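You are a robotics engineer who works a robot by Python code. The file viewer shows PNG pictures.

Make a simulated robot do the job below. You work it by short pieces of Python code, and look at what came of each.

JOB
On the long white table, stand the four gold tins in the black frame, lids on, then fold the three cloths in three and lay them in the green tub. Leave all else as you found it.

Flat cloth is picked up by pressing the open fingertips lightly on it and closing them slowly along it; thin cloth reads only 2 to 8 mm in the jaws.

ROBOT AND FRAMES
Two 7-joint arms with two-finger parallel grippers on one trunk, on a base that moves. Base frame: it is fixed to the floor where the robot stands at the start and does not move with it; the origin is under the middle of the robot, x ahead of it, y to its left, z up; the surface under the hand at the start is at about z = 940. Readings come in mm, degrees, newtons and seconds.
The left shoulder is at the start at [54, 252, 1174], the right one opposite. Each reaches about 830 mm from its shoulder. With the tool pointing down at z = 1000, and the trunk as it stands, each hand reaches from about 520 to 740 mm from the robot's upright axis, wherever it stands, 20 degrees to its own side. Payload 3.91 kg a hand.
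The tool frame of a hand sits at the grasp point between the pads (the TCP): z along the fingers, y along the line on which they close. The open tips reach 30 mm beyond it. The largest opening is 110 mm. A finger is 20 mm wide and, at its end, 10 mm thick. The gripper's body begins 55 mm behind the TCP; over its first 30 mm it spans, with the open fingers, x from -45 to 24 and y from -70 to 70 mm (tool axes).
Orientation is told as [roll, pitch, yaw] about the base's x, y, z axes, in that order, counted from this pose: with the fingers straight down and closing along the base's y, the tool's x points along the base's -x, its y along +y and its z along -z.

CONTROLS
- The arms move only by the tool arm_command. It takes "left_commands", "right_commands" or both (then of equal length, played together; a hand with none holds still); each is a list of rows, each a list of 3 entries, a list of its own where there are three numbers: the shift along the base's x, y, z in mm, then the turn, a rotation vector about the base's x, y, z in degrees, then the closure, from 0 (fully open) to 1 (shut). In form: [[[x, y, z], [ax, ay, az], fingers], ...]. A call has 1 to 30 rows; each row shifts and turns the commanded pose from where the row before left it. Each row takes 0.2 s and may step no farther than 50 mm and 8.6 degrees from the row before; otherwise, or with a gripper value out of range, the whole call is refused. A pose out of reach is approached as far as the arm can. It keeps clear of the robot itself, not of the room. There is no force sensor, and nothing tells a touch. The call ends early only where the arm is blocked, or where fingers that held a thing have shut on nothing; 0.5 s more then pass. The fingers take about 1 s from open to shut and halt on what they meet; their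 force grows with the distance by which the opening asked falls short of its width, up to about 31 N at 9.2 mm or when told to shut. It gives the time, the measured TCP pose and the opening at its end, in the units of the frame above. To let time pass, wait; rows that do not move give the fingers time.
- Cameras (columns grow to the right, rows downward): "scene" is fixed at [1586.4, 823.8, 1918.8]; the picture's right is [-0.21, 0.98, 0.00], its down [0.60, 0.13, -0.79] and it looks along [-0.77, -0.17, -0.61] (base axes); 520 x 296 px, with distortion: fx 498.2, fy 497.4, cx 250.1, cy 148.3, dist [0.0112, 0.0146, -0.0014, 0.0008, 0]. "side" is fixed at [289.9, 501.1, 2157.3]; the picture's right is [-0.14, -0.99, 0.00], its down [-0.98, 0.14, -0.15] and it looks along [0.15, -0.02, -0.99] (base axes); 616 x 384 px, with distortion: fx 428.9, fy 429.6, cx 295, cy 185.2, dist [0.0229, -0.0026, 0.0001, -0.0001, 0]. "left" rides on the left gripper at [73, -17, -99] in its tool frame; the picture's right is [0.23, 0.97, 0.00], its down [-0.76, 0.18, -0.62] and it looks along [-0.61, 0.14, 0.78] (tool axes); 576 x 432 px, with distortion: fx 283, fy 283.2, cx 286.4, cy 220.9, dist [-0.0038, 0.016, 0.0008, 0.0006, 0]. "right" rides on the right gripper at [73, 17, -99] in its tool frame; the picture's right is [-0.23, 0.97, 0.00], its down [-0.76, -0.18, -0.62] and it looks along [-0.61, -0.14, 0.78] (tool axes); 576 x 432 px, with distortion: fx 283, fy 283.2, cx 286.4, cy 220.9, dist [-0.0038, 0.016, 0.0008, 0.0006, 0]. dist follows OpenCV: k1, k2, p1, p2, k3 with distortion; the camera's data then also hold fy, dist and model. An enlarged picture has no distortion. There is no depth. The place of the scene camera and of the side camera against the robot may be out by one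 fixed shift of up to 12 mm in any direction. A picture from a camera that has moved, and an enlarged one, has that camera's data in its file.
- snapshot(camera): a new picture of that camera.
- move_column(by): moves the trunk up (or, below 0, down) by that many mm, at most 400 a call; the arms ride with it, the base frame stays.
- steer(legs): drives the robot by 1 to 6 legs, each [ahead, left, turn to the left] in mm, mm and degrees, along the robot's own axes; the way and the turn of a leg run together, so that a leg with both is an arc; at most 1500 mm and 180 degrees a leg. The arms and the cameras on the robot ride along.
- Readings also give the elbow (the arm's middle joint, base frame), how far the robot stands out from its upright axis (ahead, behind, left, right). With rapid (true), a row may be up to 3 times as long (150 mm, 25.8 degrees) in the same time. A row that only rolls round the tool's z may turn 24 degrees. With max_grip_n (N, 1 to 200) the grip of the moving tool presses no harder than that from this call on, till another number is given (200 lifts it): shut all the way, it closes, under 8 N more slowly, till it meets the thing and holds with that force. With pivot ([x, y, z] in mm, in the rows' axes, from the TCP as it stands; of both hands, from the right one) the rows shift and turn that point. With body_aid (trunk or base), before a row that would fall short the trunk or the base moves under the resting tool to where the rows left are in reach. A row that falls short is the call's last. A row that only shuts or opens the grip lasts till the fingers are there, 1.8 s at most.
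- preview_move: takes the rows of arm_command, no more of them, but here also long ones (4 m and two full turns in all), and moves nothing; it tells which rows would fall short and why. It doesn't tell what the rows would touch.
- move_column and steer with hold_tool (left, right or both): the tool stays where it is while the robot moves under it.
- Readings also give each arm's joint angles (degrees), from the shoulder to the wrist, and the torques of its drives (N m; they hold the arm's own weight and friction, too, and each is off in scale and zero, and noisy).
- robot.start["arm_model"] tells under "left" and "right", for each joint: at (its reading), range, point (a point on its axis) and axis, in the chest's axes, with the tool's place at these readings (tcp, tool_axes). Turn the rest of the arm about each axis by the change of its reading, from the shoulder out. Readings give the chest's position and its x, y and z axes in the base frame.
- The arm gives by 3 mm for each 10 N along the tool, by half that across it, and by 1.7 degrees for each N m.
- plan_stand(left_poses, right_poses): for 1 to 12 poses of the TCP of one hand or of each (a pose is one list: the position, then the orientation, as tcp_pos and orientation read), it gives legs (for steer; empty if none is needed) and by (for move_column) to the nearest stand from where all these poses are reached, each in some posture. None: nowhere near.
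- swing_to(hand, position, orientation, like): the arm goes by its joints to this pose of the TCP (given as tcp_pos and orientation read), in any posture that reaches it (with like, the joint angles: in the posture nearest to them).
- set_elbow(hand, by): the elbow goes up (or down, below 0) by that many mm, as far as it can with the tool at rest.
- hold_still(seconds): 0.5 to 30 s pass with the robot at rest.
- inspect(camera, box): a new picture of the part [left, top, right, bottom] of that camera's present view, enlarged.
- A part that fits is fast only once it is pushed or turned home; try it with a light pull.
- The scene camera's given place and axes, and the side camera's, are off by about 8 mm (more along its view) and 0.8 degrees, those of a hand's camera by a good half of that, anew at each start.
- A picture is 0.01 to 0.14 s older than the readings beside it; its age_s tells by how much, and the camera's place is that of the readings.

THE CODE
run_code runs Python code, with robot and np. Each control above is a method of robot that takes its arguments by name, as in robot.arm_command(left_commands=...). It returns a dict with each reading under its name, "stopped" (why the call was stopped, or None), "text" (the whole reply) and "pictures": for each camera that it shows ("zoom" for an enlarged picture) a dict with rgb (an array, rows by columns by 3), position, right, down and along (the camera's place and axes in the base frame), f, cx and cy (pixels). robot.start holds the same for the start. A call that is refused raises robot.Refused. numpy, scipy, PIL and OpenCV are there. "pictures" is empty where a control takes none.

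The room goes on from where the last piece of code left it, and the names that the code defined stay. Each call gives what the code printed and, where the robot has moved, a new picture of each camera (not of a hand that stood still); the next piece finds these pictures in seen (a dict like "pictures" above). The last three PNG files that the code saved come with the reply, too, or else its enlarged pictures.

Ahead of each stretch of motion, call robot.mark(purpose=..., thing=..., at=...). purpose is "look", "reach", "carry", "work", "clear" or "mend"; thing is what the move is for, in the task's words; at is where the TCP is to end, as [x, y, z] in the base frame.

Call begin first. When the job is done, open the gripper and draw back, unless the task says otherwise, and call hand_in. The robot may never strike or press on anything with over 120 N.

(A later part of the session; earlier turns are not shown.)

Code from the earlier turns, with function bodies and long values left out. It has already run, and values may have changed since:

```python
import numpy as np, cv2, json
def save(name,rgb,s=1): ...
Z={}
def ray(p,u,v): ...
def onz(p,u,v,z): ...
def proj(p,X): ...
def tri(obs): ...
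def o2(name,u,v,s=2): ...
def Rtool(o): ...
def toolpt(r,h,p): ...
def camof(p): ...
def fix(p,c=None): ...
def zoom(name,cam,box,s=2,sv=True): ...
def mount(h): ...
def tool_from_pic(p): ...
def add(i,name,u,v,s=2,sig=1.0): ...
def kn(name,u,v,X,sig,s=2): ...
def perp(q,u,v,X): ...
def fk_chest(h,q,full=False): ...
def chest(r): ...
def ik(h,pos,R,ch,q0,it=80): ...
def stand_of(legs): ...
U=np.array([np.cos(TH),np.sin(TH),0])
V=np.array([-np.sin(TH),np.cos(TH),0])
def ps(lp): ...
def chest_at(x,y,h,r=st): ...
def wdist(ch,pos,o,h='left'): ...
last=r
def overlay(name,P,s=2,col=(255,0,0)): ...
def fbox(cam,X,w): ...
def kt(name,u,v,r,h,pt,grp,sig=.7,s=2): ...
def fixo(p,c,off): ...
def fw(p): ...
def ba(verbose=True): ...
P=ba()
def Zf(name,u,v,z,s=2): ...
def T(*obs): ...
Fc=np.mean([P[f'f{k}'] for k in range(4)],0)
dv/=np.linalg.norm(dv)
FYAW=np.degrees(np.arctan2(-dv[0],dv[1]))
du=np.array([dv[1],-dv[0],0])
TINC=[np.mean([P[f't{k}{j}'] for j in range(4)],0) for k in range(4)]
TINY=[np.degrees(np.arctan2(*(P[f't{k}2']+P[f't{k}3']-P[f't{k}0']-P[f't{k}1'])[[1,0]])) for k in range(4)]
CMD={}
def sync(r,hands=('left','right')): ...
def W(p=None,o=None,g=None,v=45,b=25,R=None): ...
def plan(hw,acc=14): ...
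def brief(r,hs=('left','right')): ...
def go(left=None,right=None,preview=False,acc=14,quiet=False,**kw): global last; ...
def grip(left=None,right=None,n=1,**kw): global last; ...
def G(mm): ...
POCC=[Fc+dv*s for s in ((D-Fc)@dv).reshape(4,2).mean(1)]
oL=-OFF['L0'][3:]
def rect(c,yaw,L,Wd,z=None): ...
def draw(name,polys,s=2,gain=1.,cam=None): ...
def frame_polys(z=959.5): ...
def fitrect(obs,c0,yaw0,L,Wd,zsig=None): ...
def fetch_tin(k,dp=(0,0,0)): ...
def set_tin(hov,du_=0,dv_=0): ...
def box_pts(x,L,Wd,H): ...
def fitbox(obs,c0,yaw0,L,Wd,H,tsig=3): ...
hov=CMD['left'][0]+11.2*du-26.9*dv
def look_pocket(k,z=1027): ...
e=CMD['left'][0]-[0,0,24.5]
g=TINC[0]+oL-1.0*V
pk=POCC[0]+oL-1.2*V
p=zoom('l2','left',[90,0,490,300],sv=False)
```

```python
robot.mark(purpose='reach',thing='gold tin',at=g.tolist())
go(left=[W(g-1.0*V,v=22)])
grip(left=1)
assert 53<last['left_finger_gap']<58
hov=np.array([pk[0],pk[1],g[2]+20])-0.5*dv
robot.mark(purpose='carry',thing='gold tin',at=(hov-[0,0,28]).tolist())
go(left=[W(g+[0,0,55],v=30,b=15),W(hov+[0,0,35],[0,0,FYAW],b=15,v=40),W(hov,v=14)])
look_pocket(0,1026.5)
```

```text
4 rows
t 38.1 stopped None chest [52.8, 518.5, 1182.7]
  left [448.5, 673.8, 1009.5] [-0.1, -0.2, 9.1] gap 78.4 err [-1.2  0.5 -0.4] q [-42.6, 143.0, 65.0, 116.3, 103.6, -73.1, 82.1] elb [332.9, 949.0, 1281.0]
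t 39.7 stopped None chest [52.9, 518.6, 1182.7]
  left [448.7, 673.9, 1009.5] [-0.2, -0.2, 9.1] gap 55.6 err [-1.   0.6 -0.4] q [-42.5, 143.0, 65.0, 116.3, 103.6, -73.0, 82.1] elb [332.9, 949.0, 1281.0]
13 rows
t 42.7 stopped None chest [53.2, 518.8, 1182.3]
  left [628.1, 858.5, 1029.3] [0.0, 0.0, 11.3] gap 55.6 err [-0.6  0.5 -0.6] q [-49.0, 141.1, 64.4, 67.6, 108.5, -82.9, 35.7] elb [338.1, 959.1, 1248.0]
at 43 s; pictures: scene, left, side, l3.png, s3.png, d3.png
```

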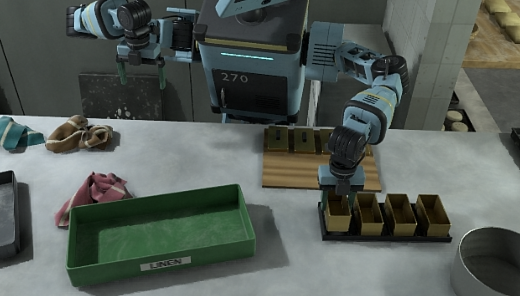

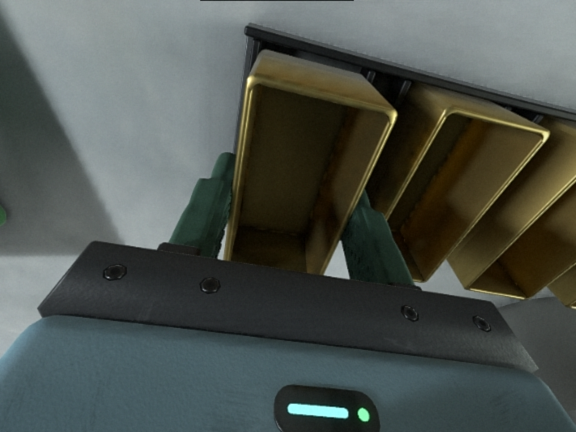

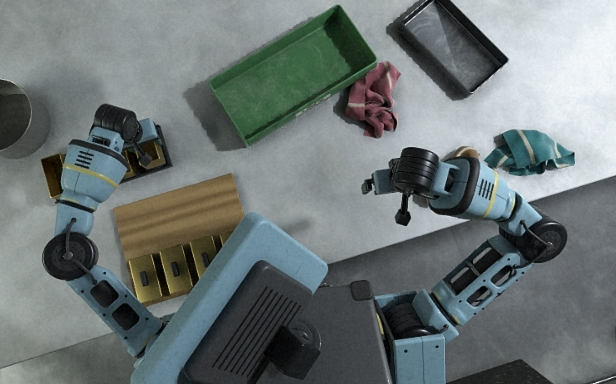

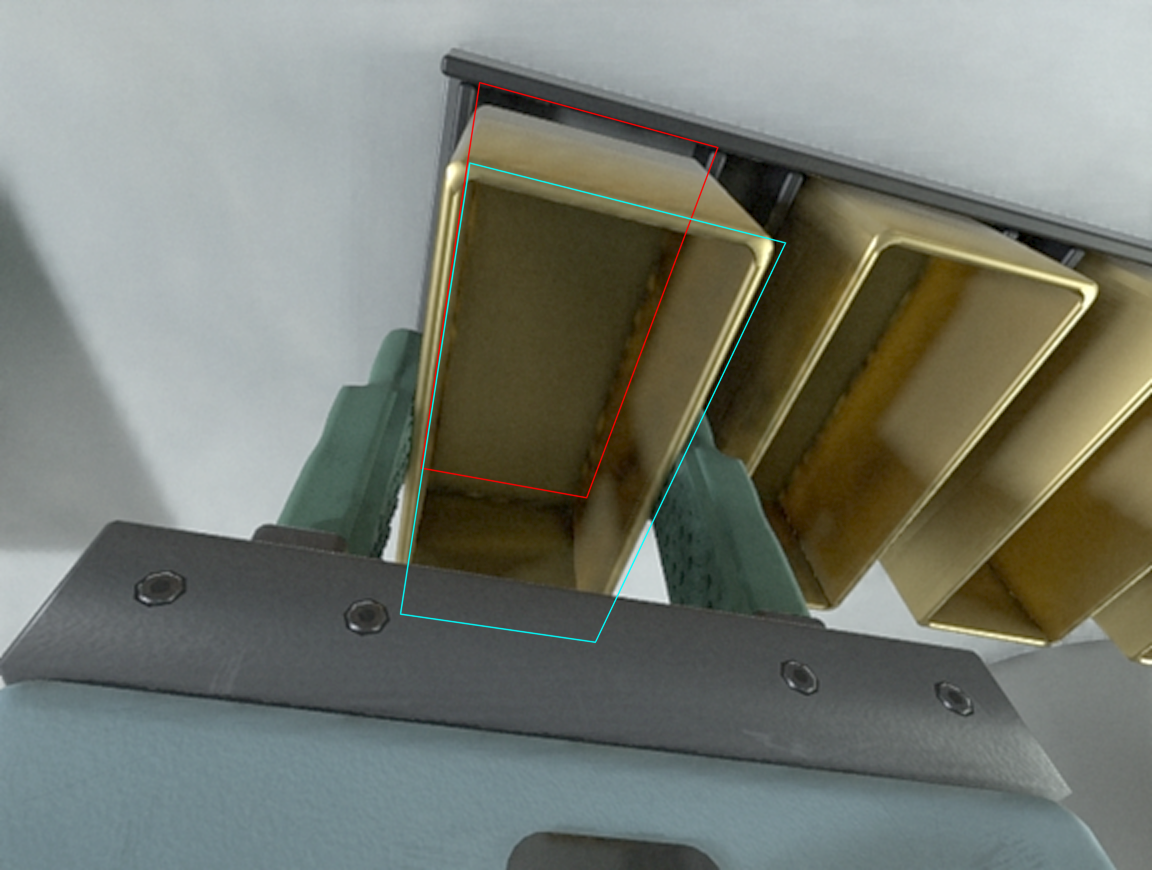

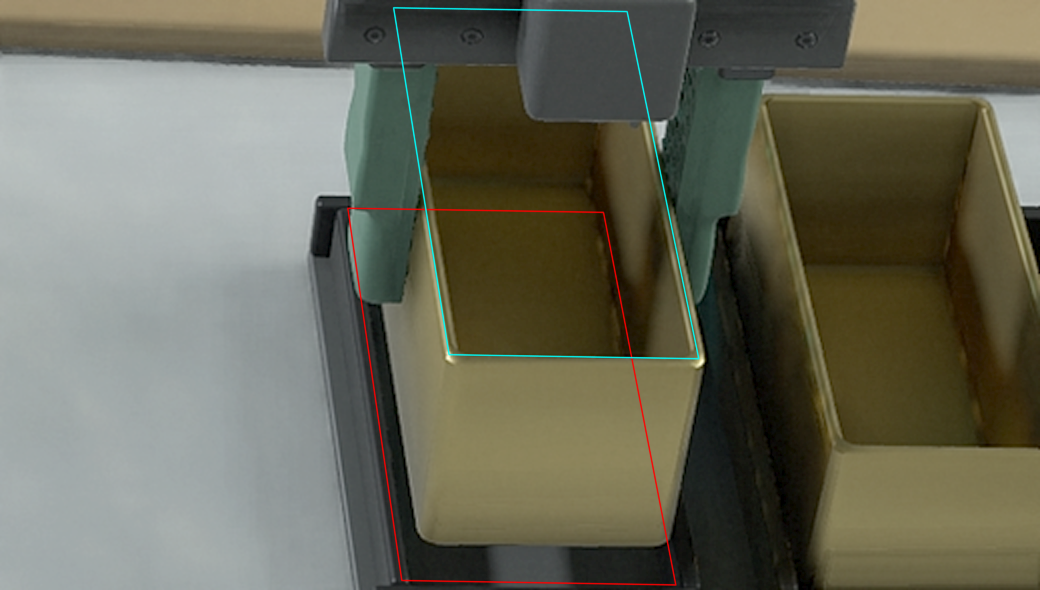

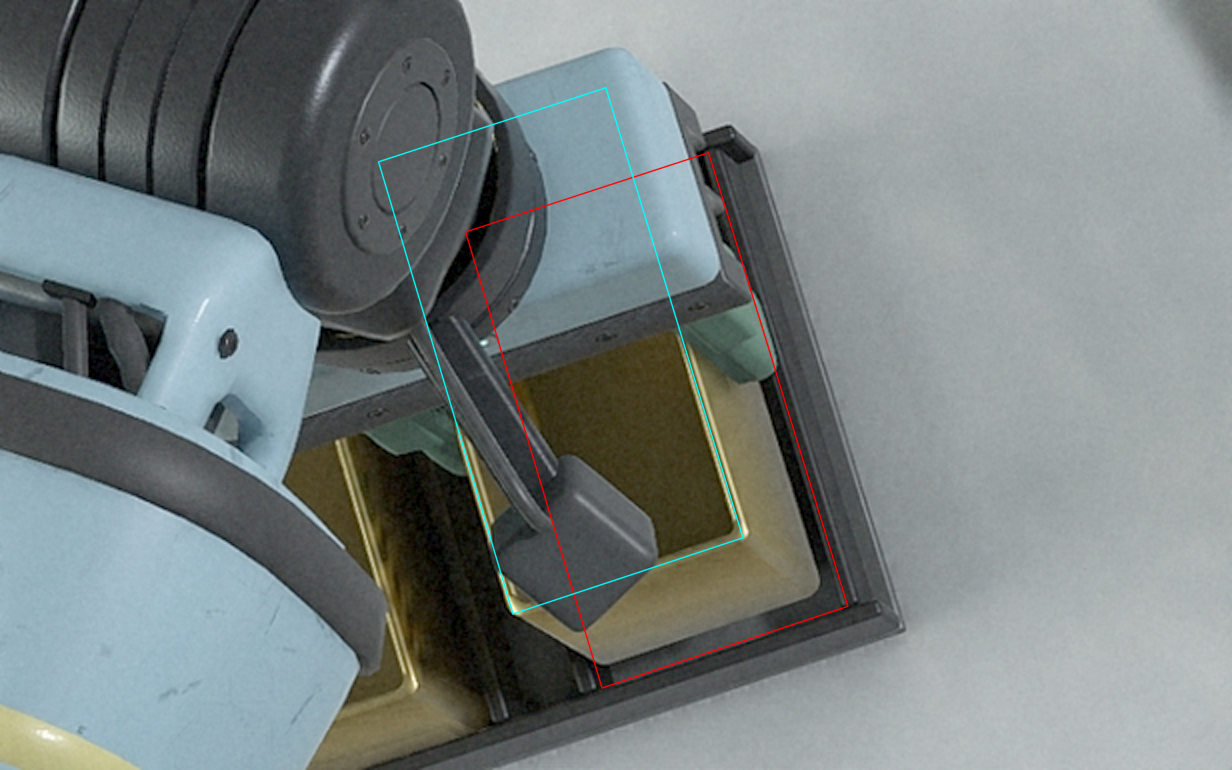

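```python
set_tin(hov,0,0)
assert abs(last['left_tcp_pos'][2]-1001.8)<2
robot.mark(purpose='clear',thing='gold tin',at=(hov+[0,0,50]).tolist())
grip(left=G(72))
KN_=[P[f'k{k}'].copy() for k in range(4)]
def lidgrip(k,pit,dz=3.):
    tip=np.array([KN_[k][0],KN_[k][1],962.5+dz+9*abs(np.sin(np.radians(pit)))])
    return tip-30*Rtool([0,pit,9.4])[:,2]+oL
here=CMD['left'][0].copy()
for k,j,pit in [(2,0,16),(2,0,20),(1,1,13),(1,1,17),(3,2,11),(3,2,14),(0,3,3),(0,3,6),(0,0,5),(0,0,15)]:
    gl=lidgrip(k,pit);d=gl-np.r_[KN_[k][:2],0];e=np.r_[POCC[j][:2],0]+d+[0,0,39]
    print(k,j,pit,round(wdist(chest(last),gl,[0,pit,9.4])),round(wdist(chest(last),e+[0,0,30],[0,pit,11])),end=' ')
    go(left=[W(here+[0,0,70]),W(gl+[0,0,70],[0,pit,9.4]),W(gl,b=0),W(gl+[0,0,70]),W(e+[0,0,35],[0,pit,FYAW]),W(e-[0,0,6])],preview=True)
```

```text
3 rows
t 43.5 stopped None chest [53.2, 518.7, 1182.3]
  left [628.8, 858.6, 1002.4] [-0.1, -0.1, 11.4] gap 55.6 err [0.1 0.6 0.5] q [-51.2, 141.0, 63.5, 68.1, 107.8, -79.8, 36.0] elb [340.1, 958.8, 1237.1]
t 44.1 stopped None chest [53.0, 518.6, 1182.3]
  left [628.2, 858.4, 1001.7] [-0.1, -0.1, 11.4] gap 71.8 err [-0.5  0.4 -0.2] q [-51.2, 140.9, 63.4, 68.3, 107.7, -79.6, 36.1] elb [340.1, 960.1, 1237.0]
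2 0 16 279 629 26 rows: left hand would fall short: row 24 (row 24: joint 2 at its end (1 is at the shoulder); short by 20.0 mm and 0.0 degrees; another posture of the arm reaches the last pose; with body_aid the robot looks for a place from which the rows are in reach)
2 0 20 293 643 26 rows: left hand would fall short: row 24 (row 24: joint 2, 6 at its end (1 is at the shoulder); short by 34.0 mm and 0.0 degrees; another posture of the arm reaches the last pose; with body_aid the robot looks for a place from which the rows are in reach)
1 1 13 275 622 27 rows: every row is in reach
1 1 17 290 636 27 rows: left hand would fall short: row 26 (row 26: joint 2, 6 at its end (1 is at the shoulder); short by 22.0 mm and 0.0 degrees; another posture of the arm reaches the last pose; with body_aid the robot looks for a place from which the rows are in reach)
3 2 11 279 629 27 rows: every row is in reach
3 2 14 289 640 26 rows: every row is in reach
0 3 3 270 628 31 rows: every row is in reach
0 3 6 279 638 31 rows: every row is in reach
0 0 5 276 589 28 rows: every row is in reach
0 0 15 308 626 28 rows: left hand would fall short: row 26 (row 26: joint 2 at its end (1 is at the shoulder); short by 25.0 mm and 0.0 degrees; another posture of the arm reaches the last pose; with body_aid the robot looks for a place from which the rows are in reach)
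at 44 s; pictures: scene, left, side
```

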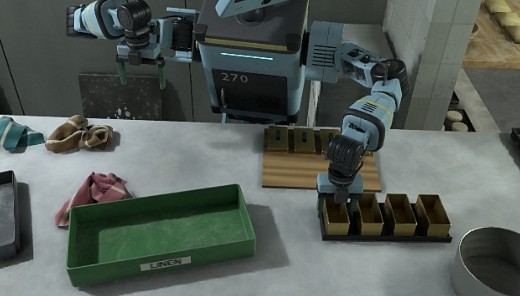

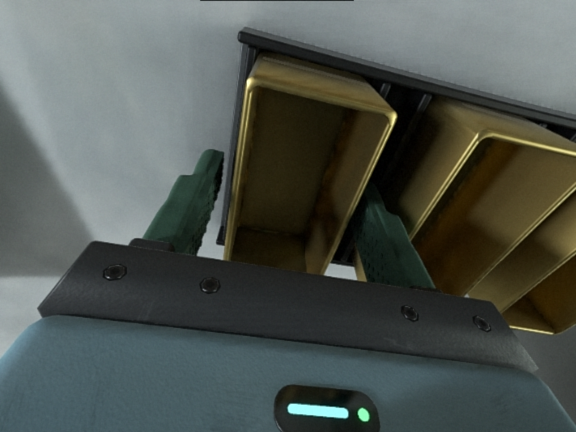

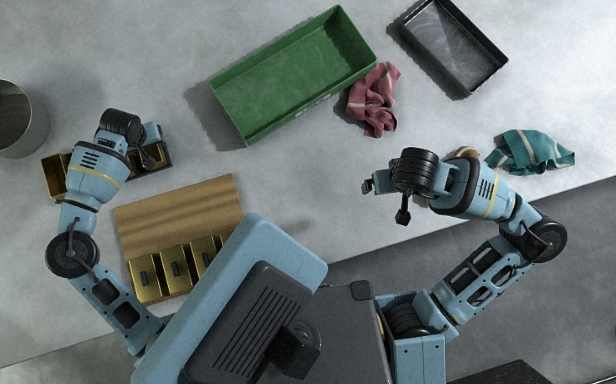

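```python
for k,j,pit in [(0,0,0),(0,0,3),(1,1,6),(1,1,10),(2,2,8),(2,2,11),(2,2,14),(3,3,0),(3,3,3),(3,3,6),(3,3,9)]:
    gl=lidgrip(k,pit);d=gl-np.r_[KN_[k][:2],0];e=np.r_[POCC[j][:2],0]+d+[0,0,39]
    print(k,j,pit,round(wdist(chest(last),gl,[0,pit,9.4])),round(wdist(chest(last),e+[0,0,30],[0,pit,11])),end=' ')
    go(left=[W(here+[0,0,70]),W(gl+[0,0,70],[0,pit,9.4]),W(gl,b=0),W(gl+[0,0,70]),W(e+[0,0,35],[0,pit,FYAW]),W(e-[0,0,6])],preview=True)
```

```text
0 0 0 260 570 28 rows: every row is in reach
0 0 3 270 582 28 rows: every row is in reach
1 1 6 250 596 27 rows: left hand would fall short: row 12 (row 12: joint 4 at its end (1 is at the shoulder); short by 19.0 mm and 0.0 degrees; another posture of the arm reaches the last pose; with body_aid the robot looks for a place from which the rows are in reach)
1 1 10 265 611 27 rows: every row is in reach
2 2 8 249 619 27 rows: left hand would fall short: row 12 (row 12: joint 4 at its end (1 is at the shoulder); short by 21.0 mm and 0.0 degrees; another posture of the arm reaches the last pose; with body_aid the robot looks for a place from which the rows are in reach)
2 2 11 260 629 27 rows: every row is in reach
2 2 14 271 640 27 rows: every row is in reach
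3 3 0 241 617 27 rows: left hand would fall short: row 11, 12, 13 (row 11: joint 4 at its end (1 is at the shoulder); short by 4.0 mm and 0.0 degrees; another posture of the arm reaches the last pose; with body_aid the robot looks for a place from which the rows are in reach)
3 3 3 251 628 27 rows: left hand would fall short: row 13 (row 13: joint 4 at its end (1 is at the shoulder); short by 22.0 mm and 0.0 degrees; another posture of the arm reaches the last pose; with body_aid the robot looks for a place from which the rows are in reach)
3 3 6 262 638 27 rows: every row is in reach
3 3 9 272 649 27 rows: every row is in reach
at 44 s; pictures: scene, side
```

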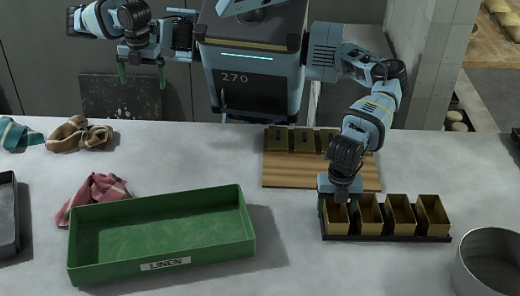

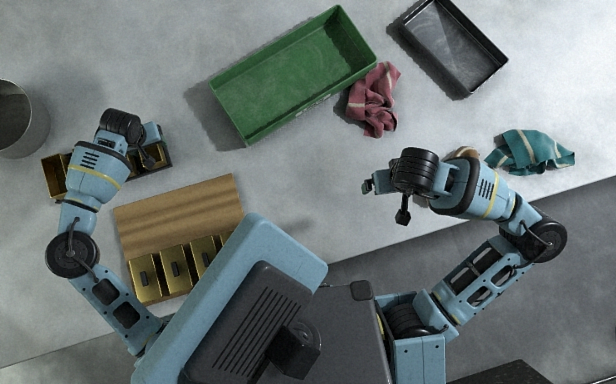

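```python
LIDC=[KN_[k]*[1,1,0]+[0,0,962.5] for k in range(4)]
def above_lid(k,pit,first=70):
    here=CMD['left'][0].copy();gl=lidgrip(k,pit)
    robot.mark(purpose='reach',thing='lid',at=gl.tolist())
    go(left=[W(here+[0,0,first*.6],v=30,b=8),W(here+[0,0,first]-25*du,v=35,b=15),W(gl+[0,0,first+5],[0,pit,9.4],G(40),b=25),W(gl+[0,0,40],v=18)])
    p=zoom('l2','left',[70,0,510,330],sv=False);p['grp']='L0'
    draw('l2',[rect(LIDC[k],9.4,121.5,63),rect(KN_[k],9.4,40,14,979.5)])
    return gl
gl=above_lid(0,3)
zoom('s2','scene',fbox('scene',LIDC[0]+[0,0,30],87),sv=False);draw('s2',[rect(LIDC[0],9.4,121.5,63),rect(KN_[0],9.4,40,14,979.5)],gain=1.4)
zoom('s4','scene',fbox('scene',Fc+[0,0,30],150),sv=False);draw('s4',[rect(POCC[k],FYAW,110.5,53.5,999) for k in range(4)],gain=1.4)
```

```text
14 rows
t 47.4 stopped None chest [53.3, 518.6, 1181.4]
  left [304.0, 654.0, 1038.5] [0.1, 3.0, 9.4] gap 41.6 err [-1.   0.5 -0.5] q [-33.9, 142.5, 69.6, 140.5, 111.1, -70.5, 103.7] elb [313.0, 951.1, 1319.2]
at 47 s; pictures: scene, left, side, l2.png, s2.png, s4.png
```

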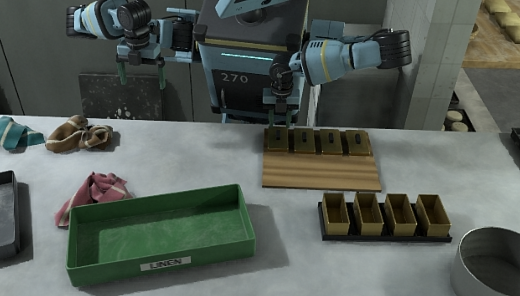

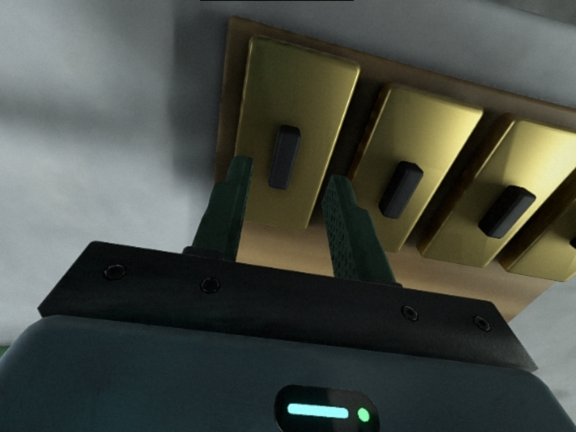

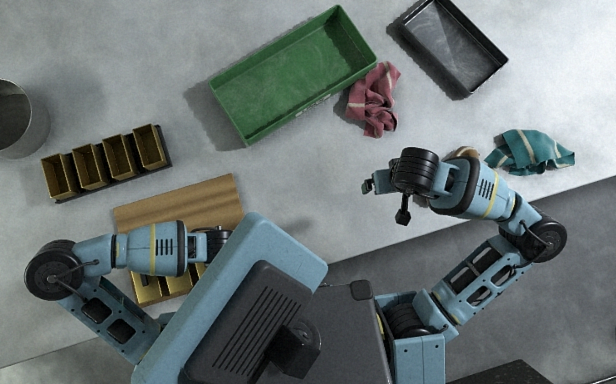

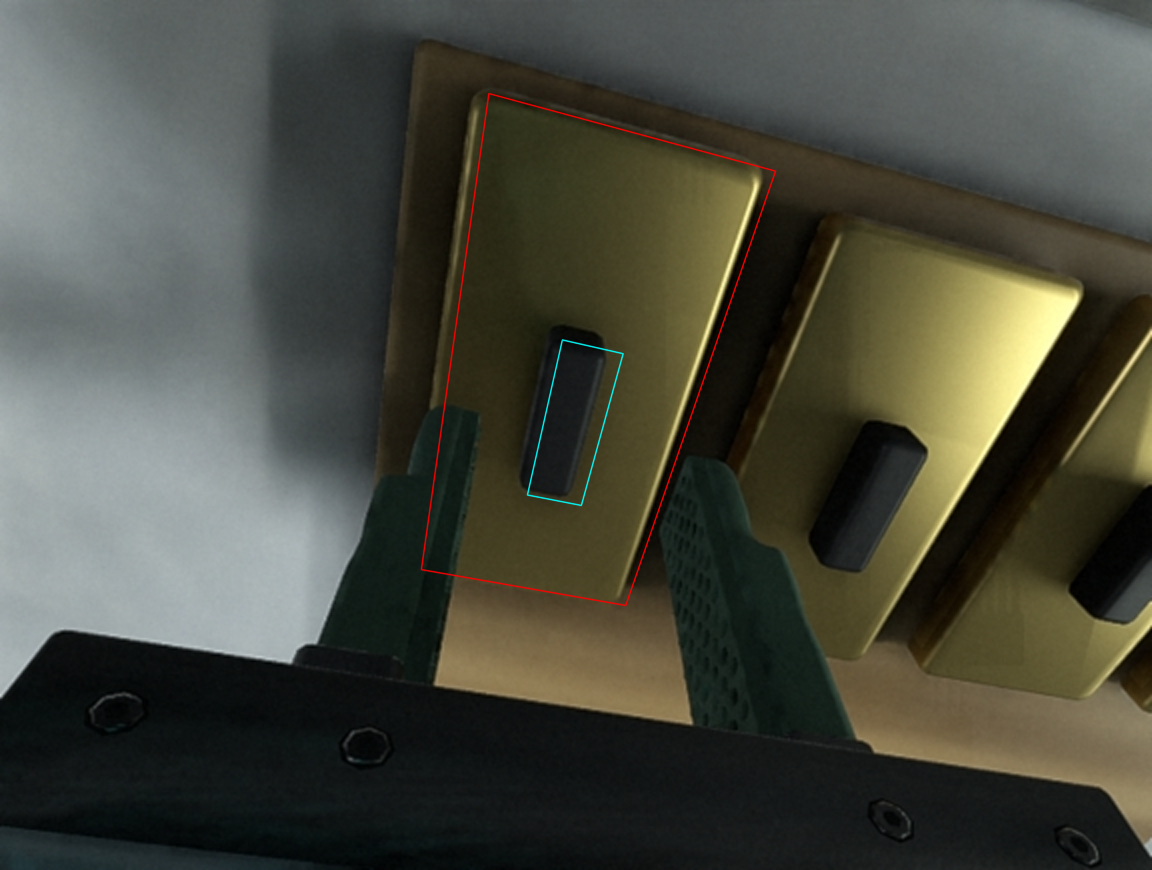

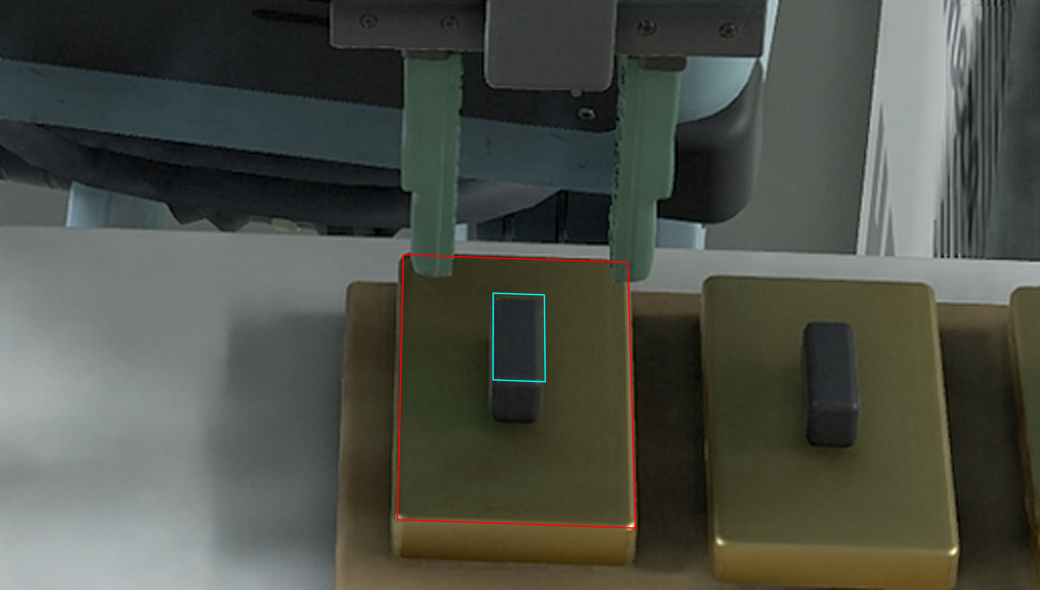

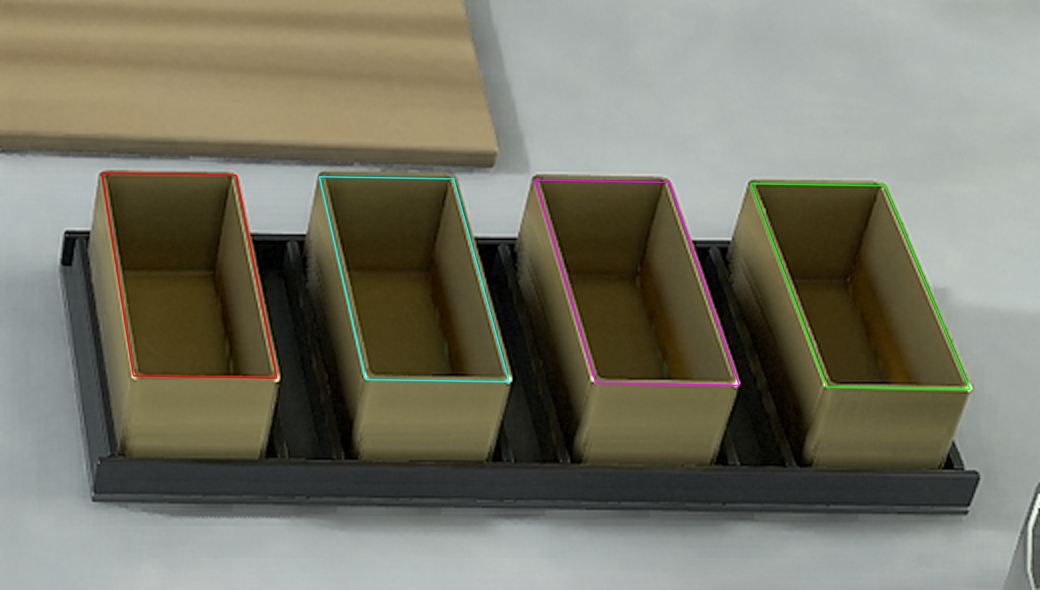

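```python
zoom('d4','side',fbox('side',Fc+[0,0,30],150),sv=False);draw('d4',[rect(POCC[k],FYAW,110.5,53.5,999) for k in range(4)],gain=1.4)
def look_lid(j,z):
    pol=[rect(POCC[j],FYAW,110.5,53.5,999),rect(POCC[j],FYAW,121.5,63,z)]
    p=zoom('l3','left',[40,0,576,402],sv=False);p['grp']='L0';draw('l3',pol,gain=1.3)
    zoom('s3','scene',fbox('scene',POCC[j]+[0,0,45],87),sv=False);draw('s3',pol,gain=1.4)
    zoom('d3','side',fbox('side',POCC[j]+[0,0,45],103),sv=False);draw('d3',pol,gain=1.4)
def take_lid(k,j,pit,gl,corr,dp=(0,0,0)):
    g=gl+corr
    robot.mark(purpose='reach',thing='lid',at=g.tolist())
    go(left=[W(g,v=16)])
    grip(left=1,max_grip_n=200)
    assert 8<last['left_finger_gap']<17
    hov=np.r_[POCC[j][:2],0]+gl-np.r_[KN_[k][:2],0]+[0,0,58]-1.2*V+np.array(dp)
    robot.mark(purpose='carry',thing='lid',at=(hov-[0,0,20]).tolist())
    go(left=[W(g+[0,0,45],v=25,b=12),W(g+[0,0,90]+70*U,v=40,b=30),W(hov+[0,0,30],[0,pit,FYAW],b=14,v=40),W(hov,v=12)])
    look_lid(j,1020.5)
    return hov
hov=take_lid(0,0,3,gl,-2.7*V)
```

```text
3 rows
t 48.3 stopped None chest [53.3, 518.7, 1181.9]
  left [305.2, 652.3, 998.8] [0.1, 3.1, 9.4] gap 41.6 err [-0.2  1.5 -0.2] q [-40.3, 144.0, 66.8, 141.1, 102.0, -68.5, 107.4] elb [332.0, 944.0, 1292.0]
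t 49.1 stopped None chest [53.0, 518.5, 1181.9]
  left [304.9, 652.2, 999.0] [0.0, 3.1, 9.4] gap 12.9 err [-0.5  1.4  0. ] q [-40.2, 144.0, 66.7, 141.2, 102.0, -68.4, 107.4] elb [332.1, 944.0, 1292.9]
16 rows
t 52.8 stopped None chest [53.4, 518.6, 1181.0]
  left [630.1, 860.1, 1057.4] [0.2, 3.0, 10.9] gap 12.9 err [-0.   1.4  0.4] q [-48.6, 143.1, 67.6, 61.9, 109.5, -90.1, 32.6] elb [343.8, 947.9, 1252.0]
at 53 s; pictures: scene, left, side, l3.png, s3.png, d3.png
```

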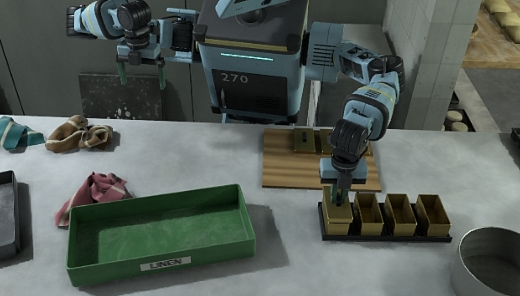

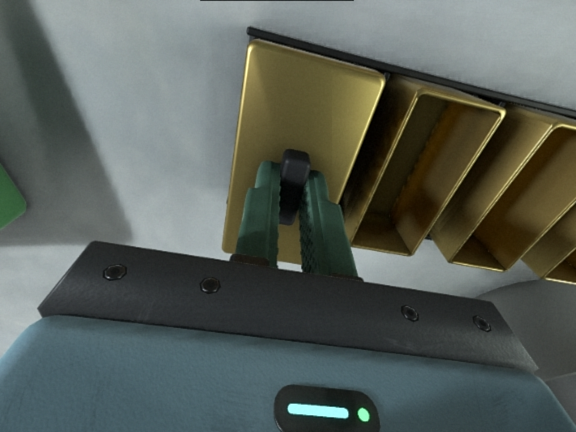

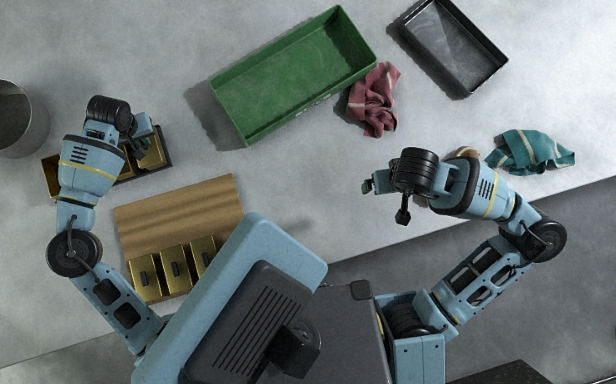

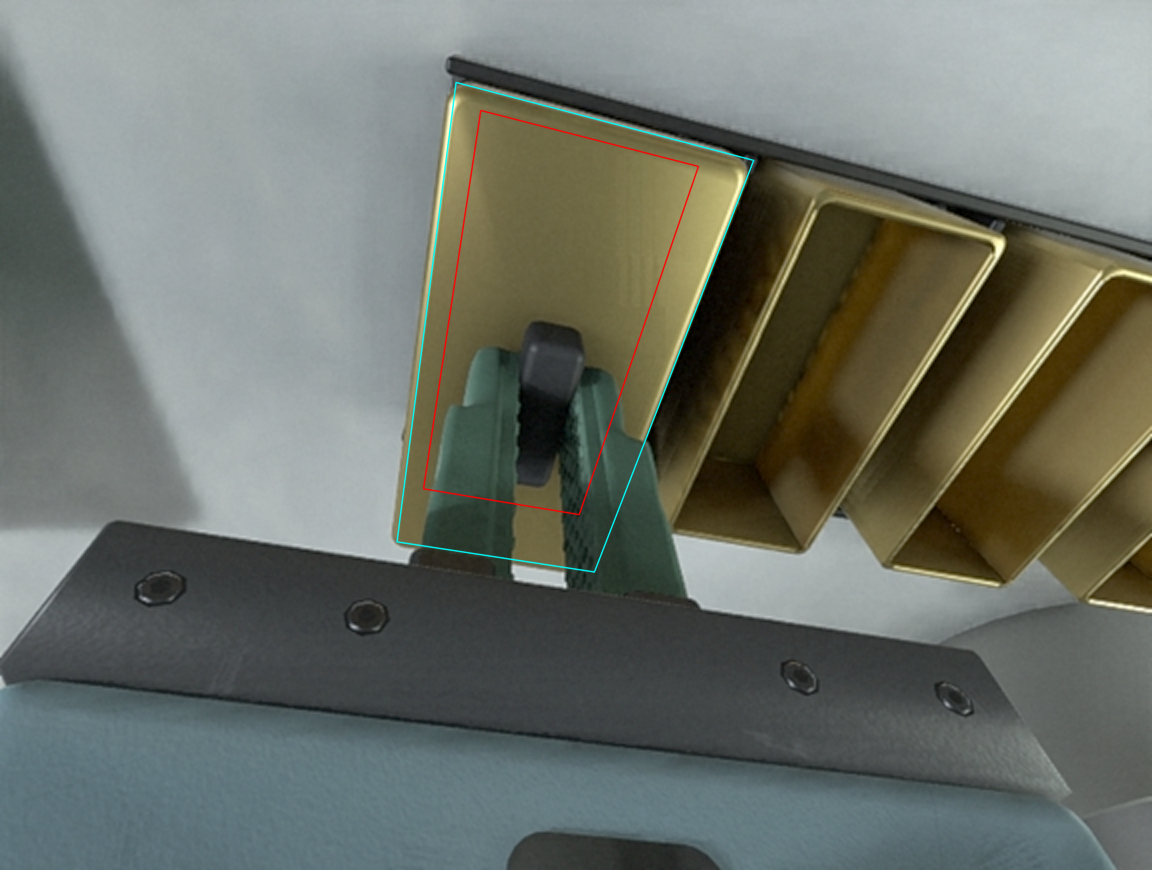

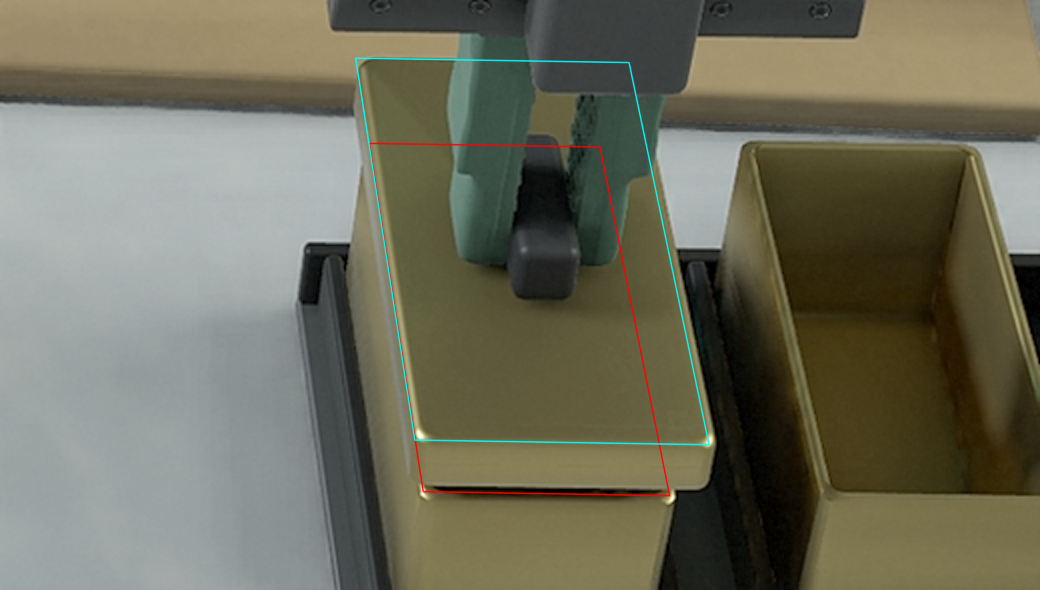

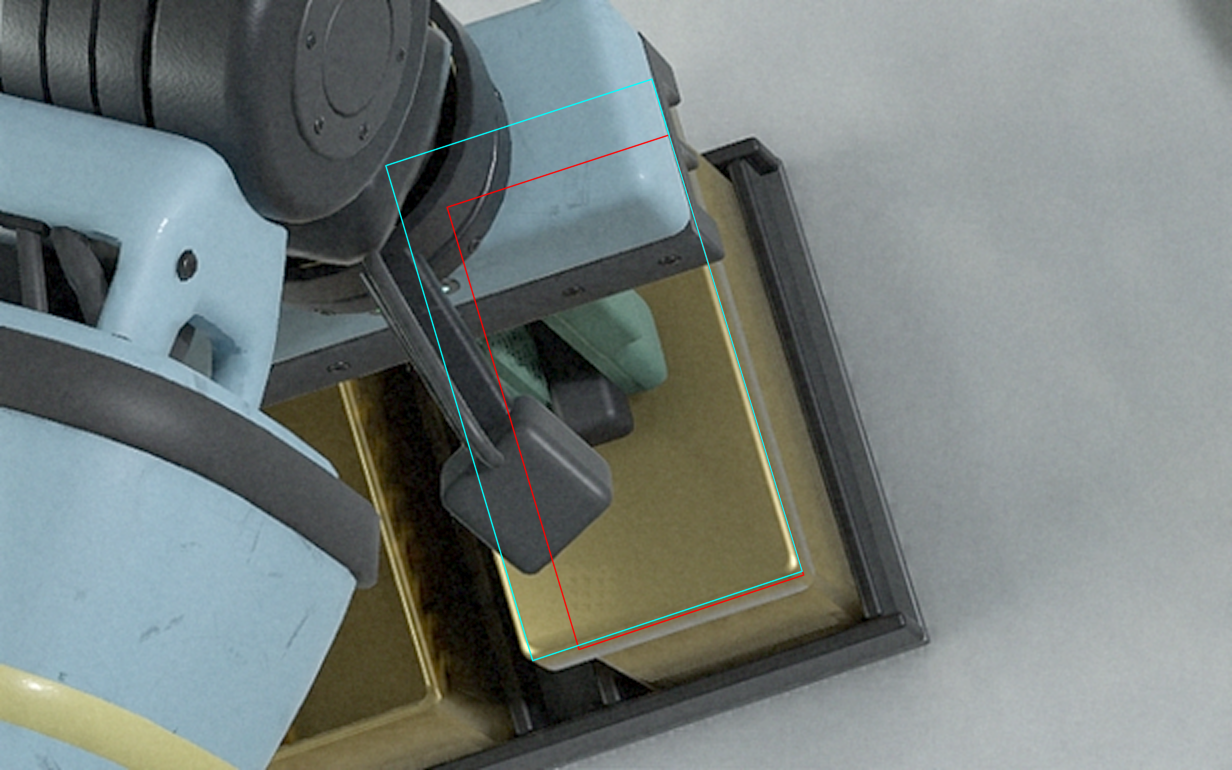

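```python
def press_lid(hov,j,du_=0,dv_=0,d=25):
    e=hov+du*du_+dv*dv_
    robot.mark(purpose='work',thing='lid',at=(e-[0,0,d]).tolist())
    go(left=[W(e-[0,0,4],v=7,b=2),W(e-[0,0,d],v=6)])
    print(last['left_joint torques'])
    look_lid(j,1001)
print(last['left_joint torques'])
press_lid(hov,0,0,-0.7)
```

```text
[14.93, 2.36, 8.21, -2.98, 0.13, 0.02, 0.03]
5 rows
t 54.0 stopped None chest [52.2, 518.1, 1181.4]
  left [629.7, 858.6, 1039.8] [0.0, 3.0, 10.9] gap 12.9 err [-0.6  0.6  7.8] q [-50.2, 143.0, 67.1, 62.4, 109.3, -88.0, 32.8] elb [345.1, 949.1, 1244.1]
[9.58, 2.43, 4.65, 0.31, 0.32, 0.31, 0.19]
at 54 s; pictures: scene, left, side, l3.png, s3.png, d3.png
```

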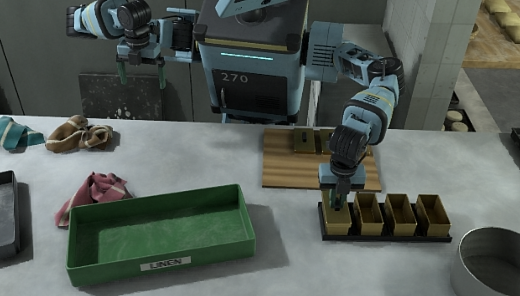

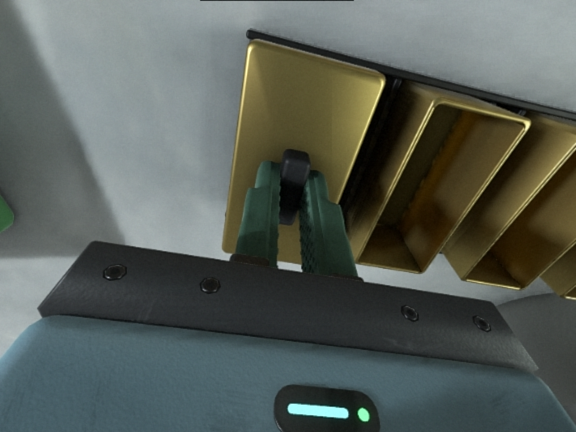

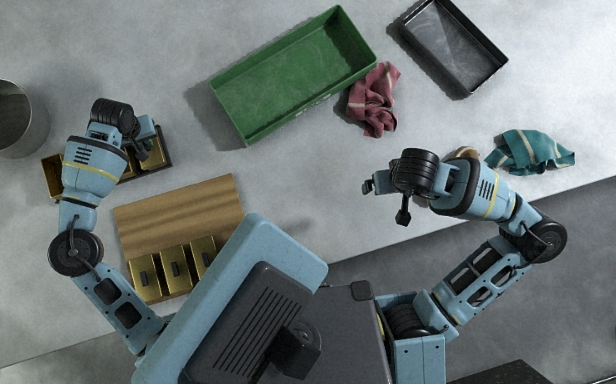

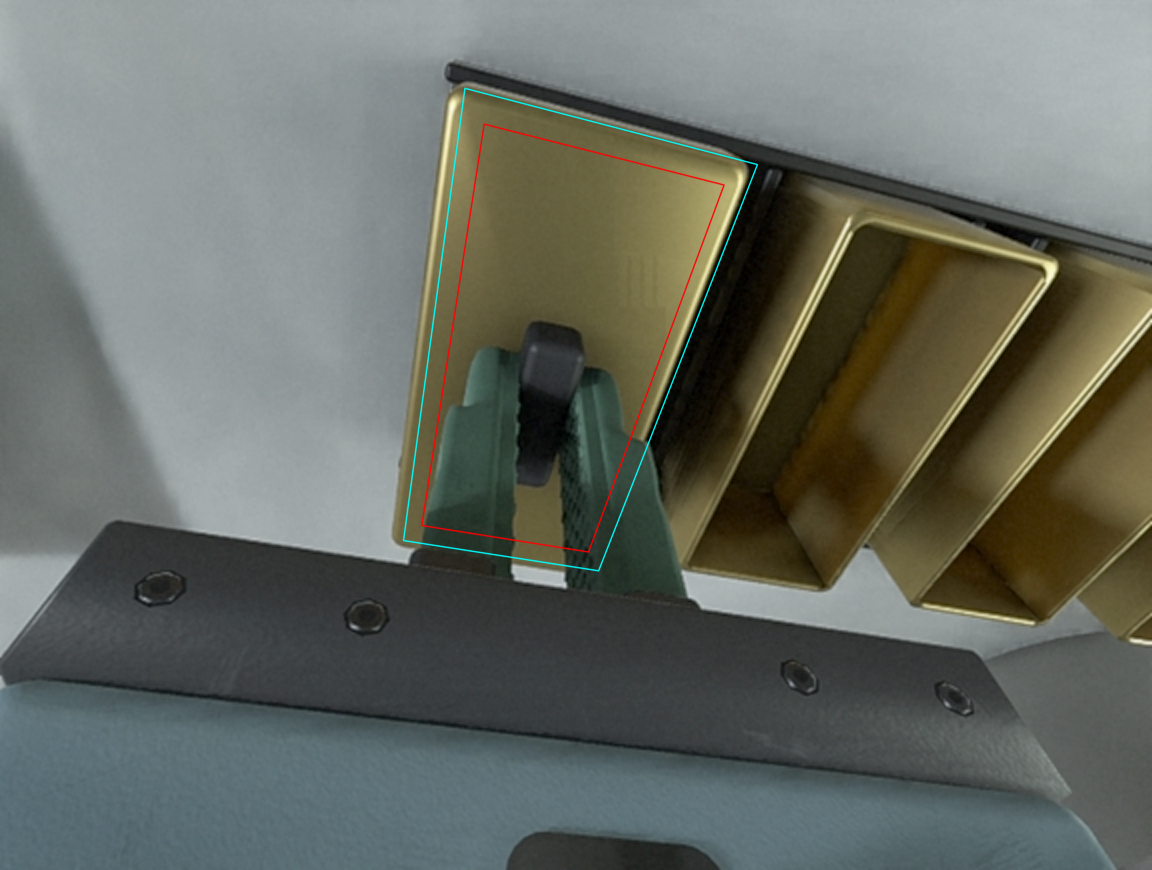

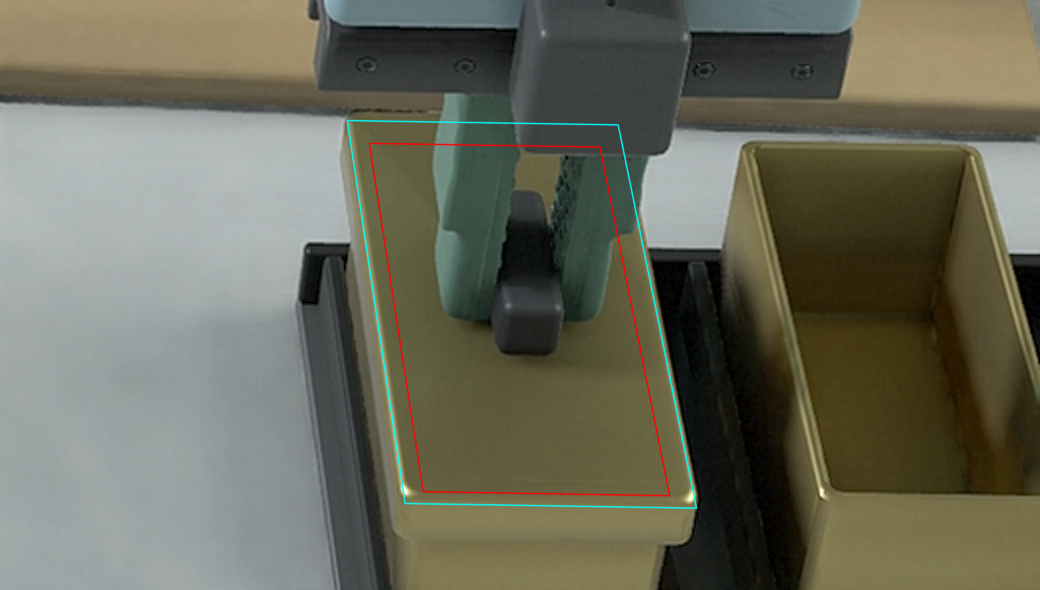

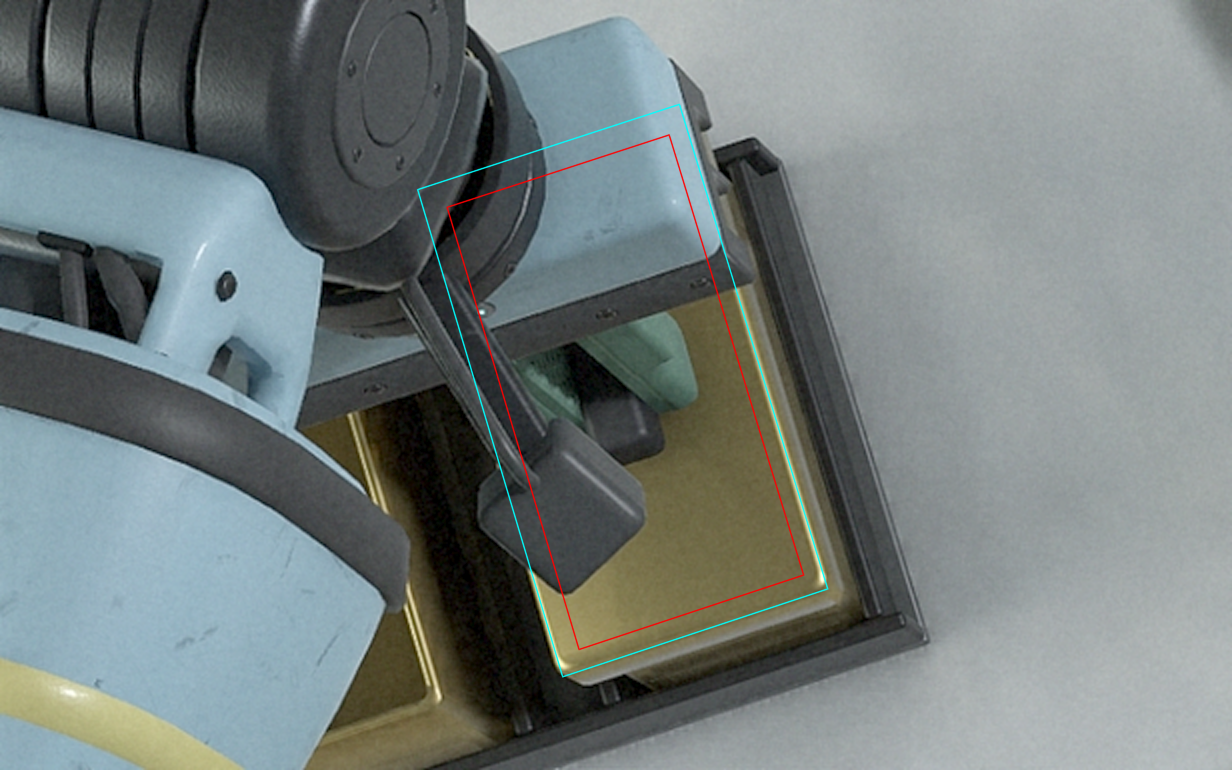

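```python
a0=Z['s3']['rgb'].copy()
robot.mark(purpose='work',thing='lid',at=(CMD['left'][0]-[0,0,6]).tolist())
go(left=[W(CMD['left'][0]-[0,0,6],v=6)])
print(last['left_joint torques'])
zoom('s3','scene',fbox('scene',POCC[0]+[0,0,45],87),sv=False)
a1=Z['s3']['rgb']
save('cmp.png',np.hstack([a0[200:295,180:370],a1[200:295,180:370]]),3)
for a in (a0,a1): print(a[235:280,230:320].astype(float).mean((1,2)).round())
```

```text
2 rows
t 54.8 stopped None chest [51.4, 518.0, 1181.5]
  left [629.6, 858.4, 1039.7] [0.1, 2.7, 10.9] gap 12.9 err [-0.7  0.4 13.7] q [-50.2, 142.9, 67.0, 62.5, 109.2, -87.7, 32.8] elb [345.1, 949.1, 1244.1]
[5.17, 2.89, 2.63, 2.18, 0.6, 0.66, 0.17]
[56. 56. 57. 56. 57. 58. 57. 56. 57. 58. 58. 60. 64. 69. 71. 72. 75. 79.
 82. 82. 83. 84. 85. 86. 86. 86. 85. 84. 84. 83. 81. 80. 79. 78. 76. 71.
 69. 71. 72. 72. 73. 73. 75. 76. 76.]
[56. 56. 56. 56. 57. 58. 57. 56. 57. 58. 58. 60. 64. 68. 71. 72. 75. 79.
 81. 82. 83. 84. 85. 86. 86. 86. 85. 85. 84. 83. 81. 80. 79. 78. 75. 71.
 70. 71. 72. 72. 72. 73. 75. 76. 76.]
at 55 s; pictures: scene, side, cmp.png
```

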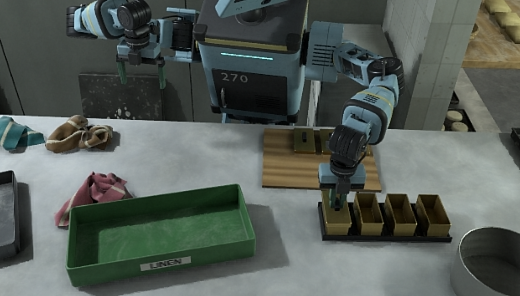

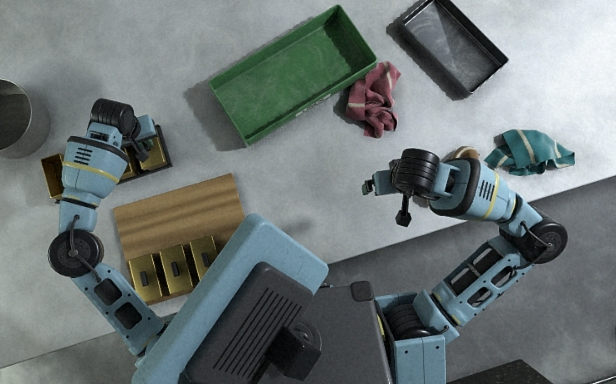

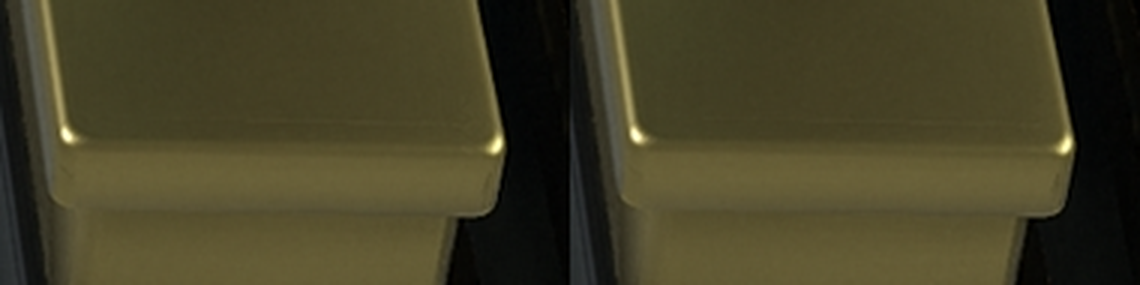

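```python
def let_go_lid():
    z=last['left_tcp_pos'][2];e=CMD['left'][0].copy();e[2]=z-0.5
    robot.mark(purpose='clear',thing='lid',at=(e+[0,0,40]).tolist())
    go(left=[W(e,v=12)],quiet=True)
    grip(left=G(36))
let_go_lid()
gl=above_lid(1,12,first=50)
```

```text
t 56.1 stopped None chest [53.5, 518.5, 1181.1]
  left [629.8, 858.5, 1040.3] [0.1, 2.9, 11.4] gap 36.0 err [-0.5  0.5  1.1] q [-49.7, 142.8, 66.8, 63.0, 109.4, -87.8, 33.6] elb [344.1, 949.9, 1246.0]
12 rows
t 59.0 stopped None chest [53.3, 518.7, 1181.9]
  left [302.4, 739.9, 1040.6] [0.1, 12.0, 9.5] gap 38.8 err [-0.5  1.2  0.8] q [-35.8, 122.2, 67.6, 140.1, 116.1, -81.6, 85.5] elb [249.2, 1036.8, 1269.2]
at 59 s; pictures: scene, left, side, l2.png
```

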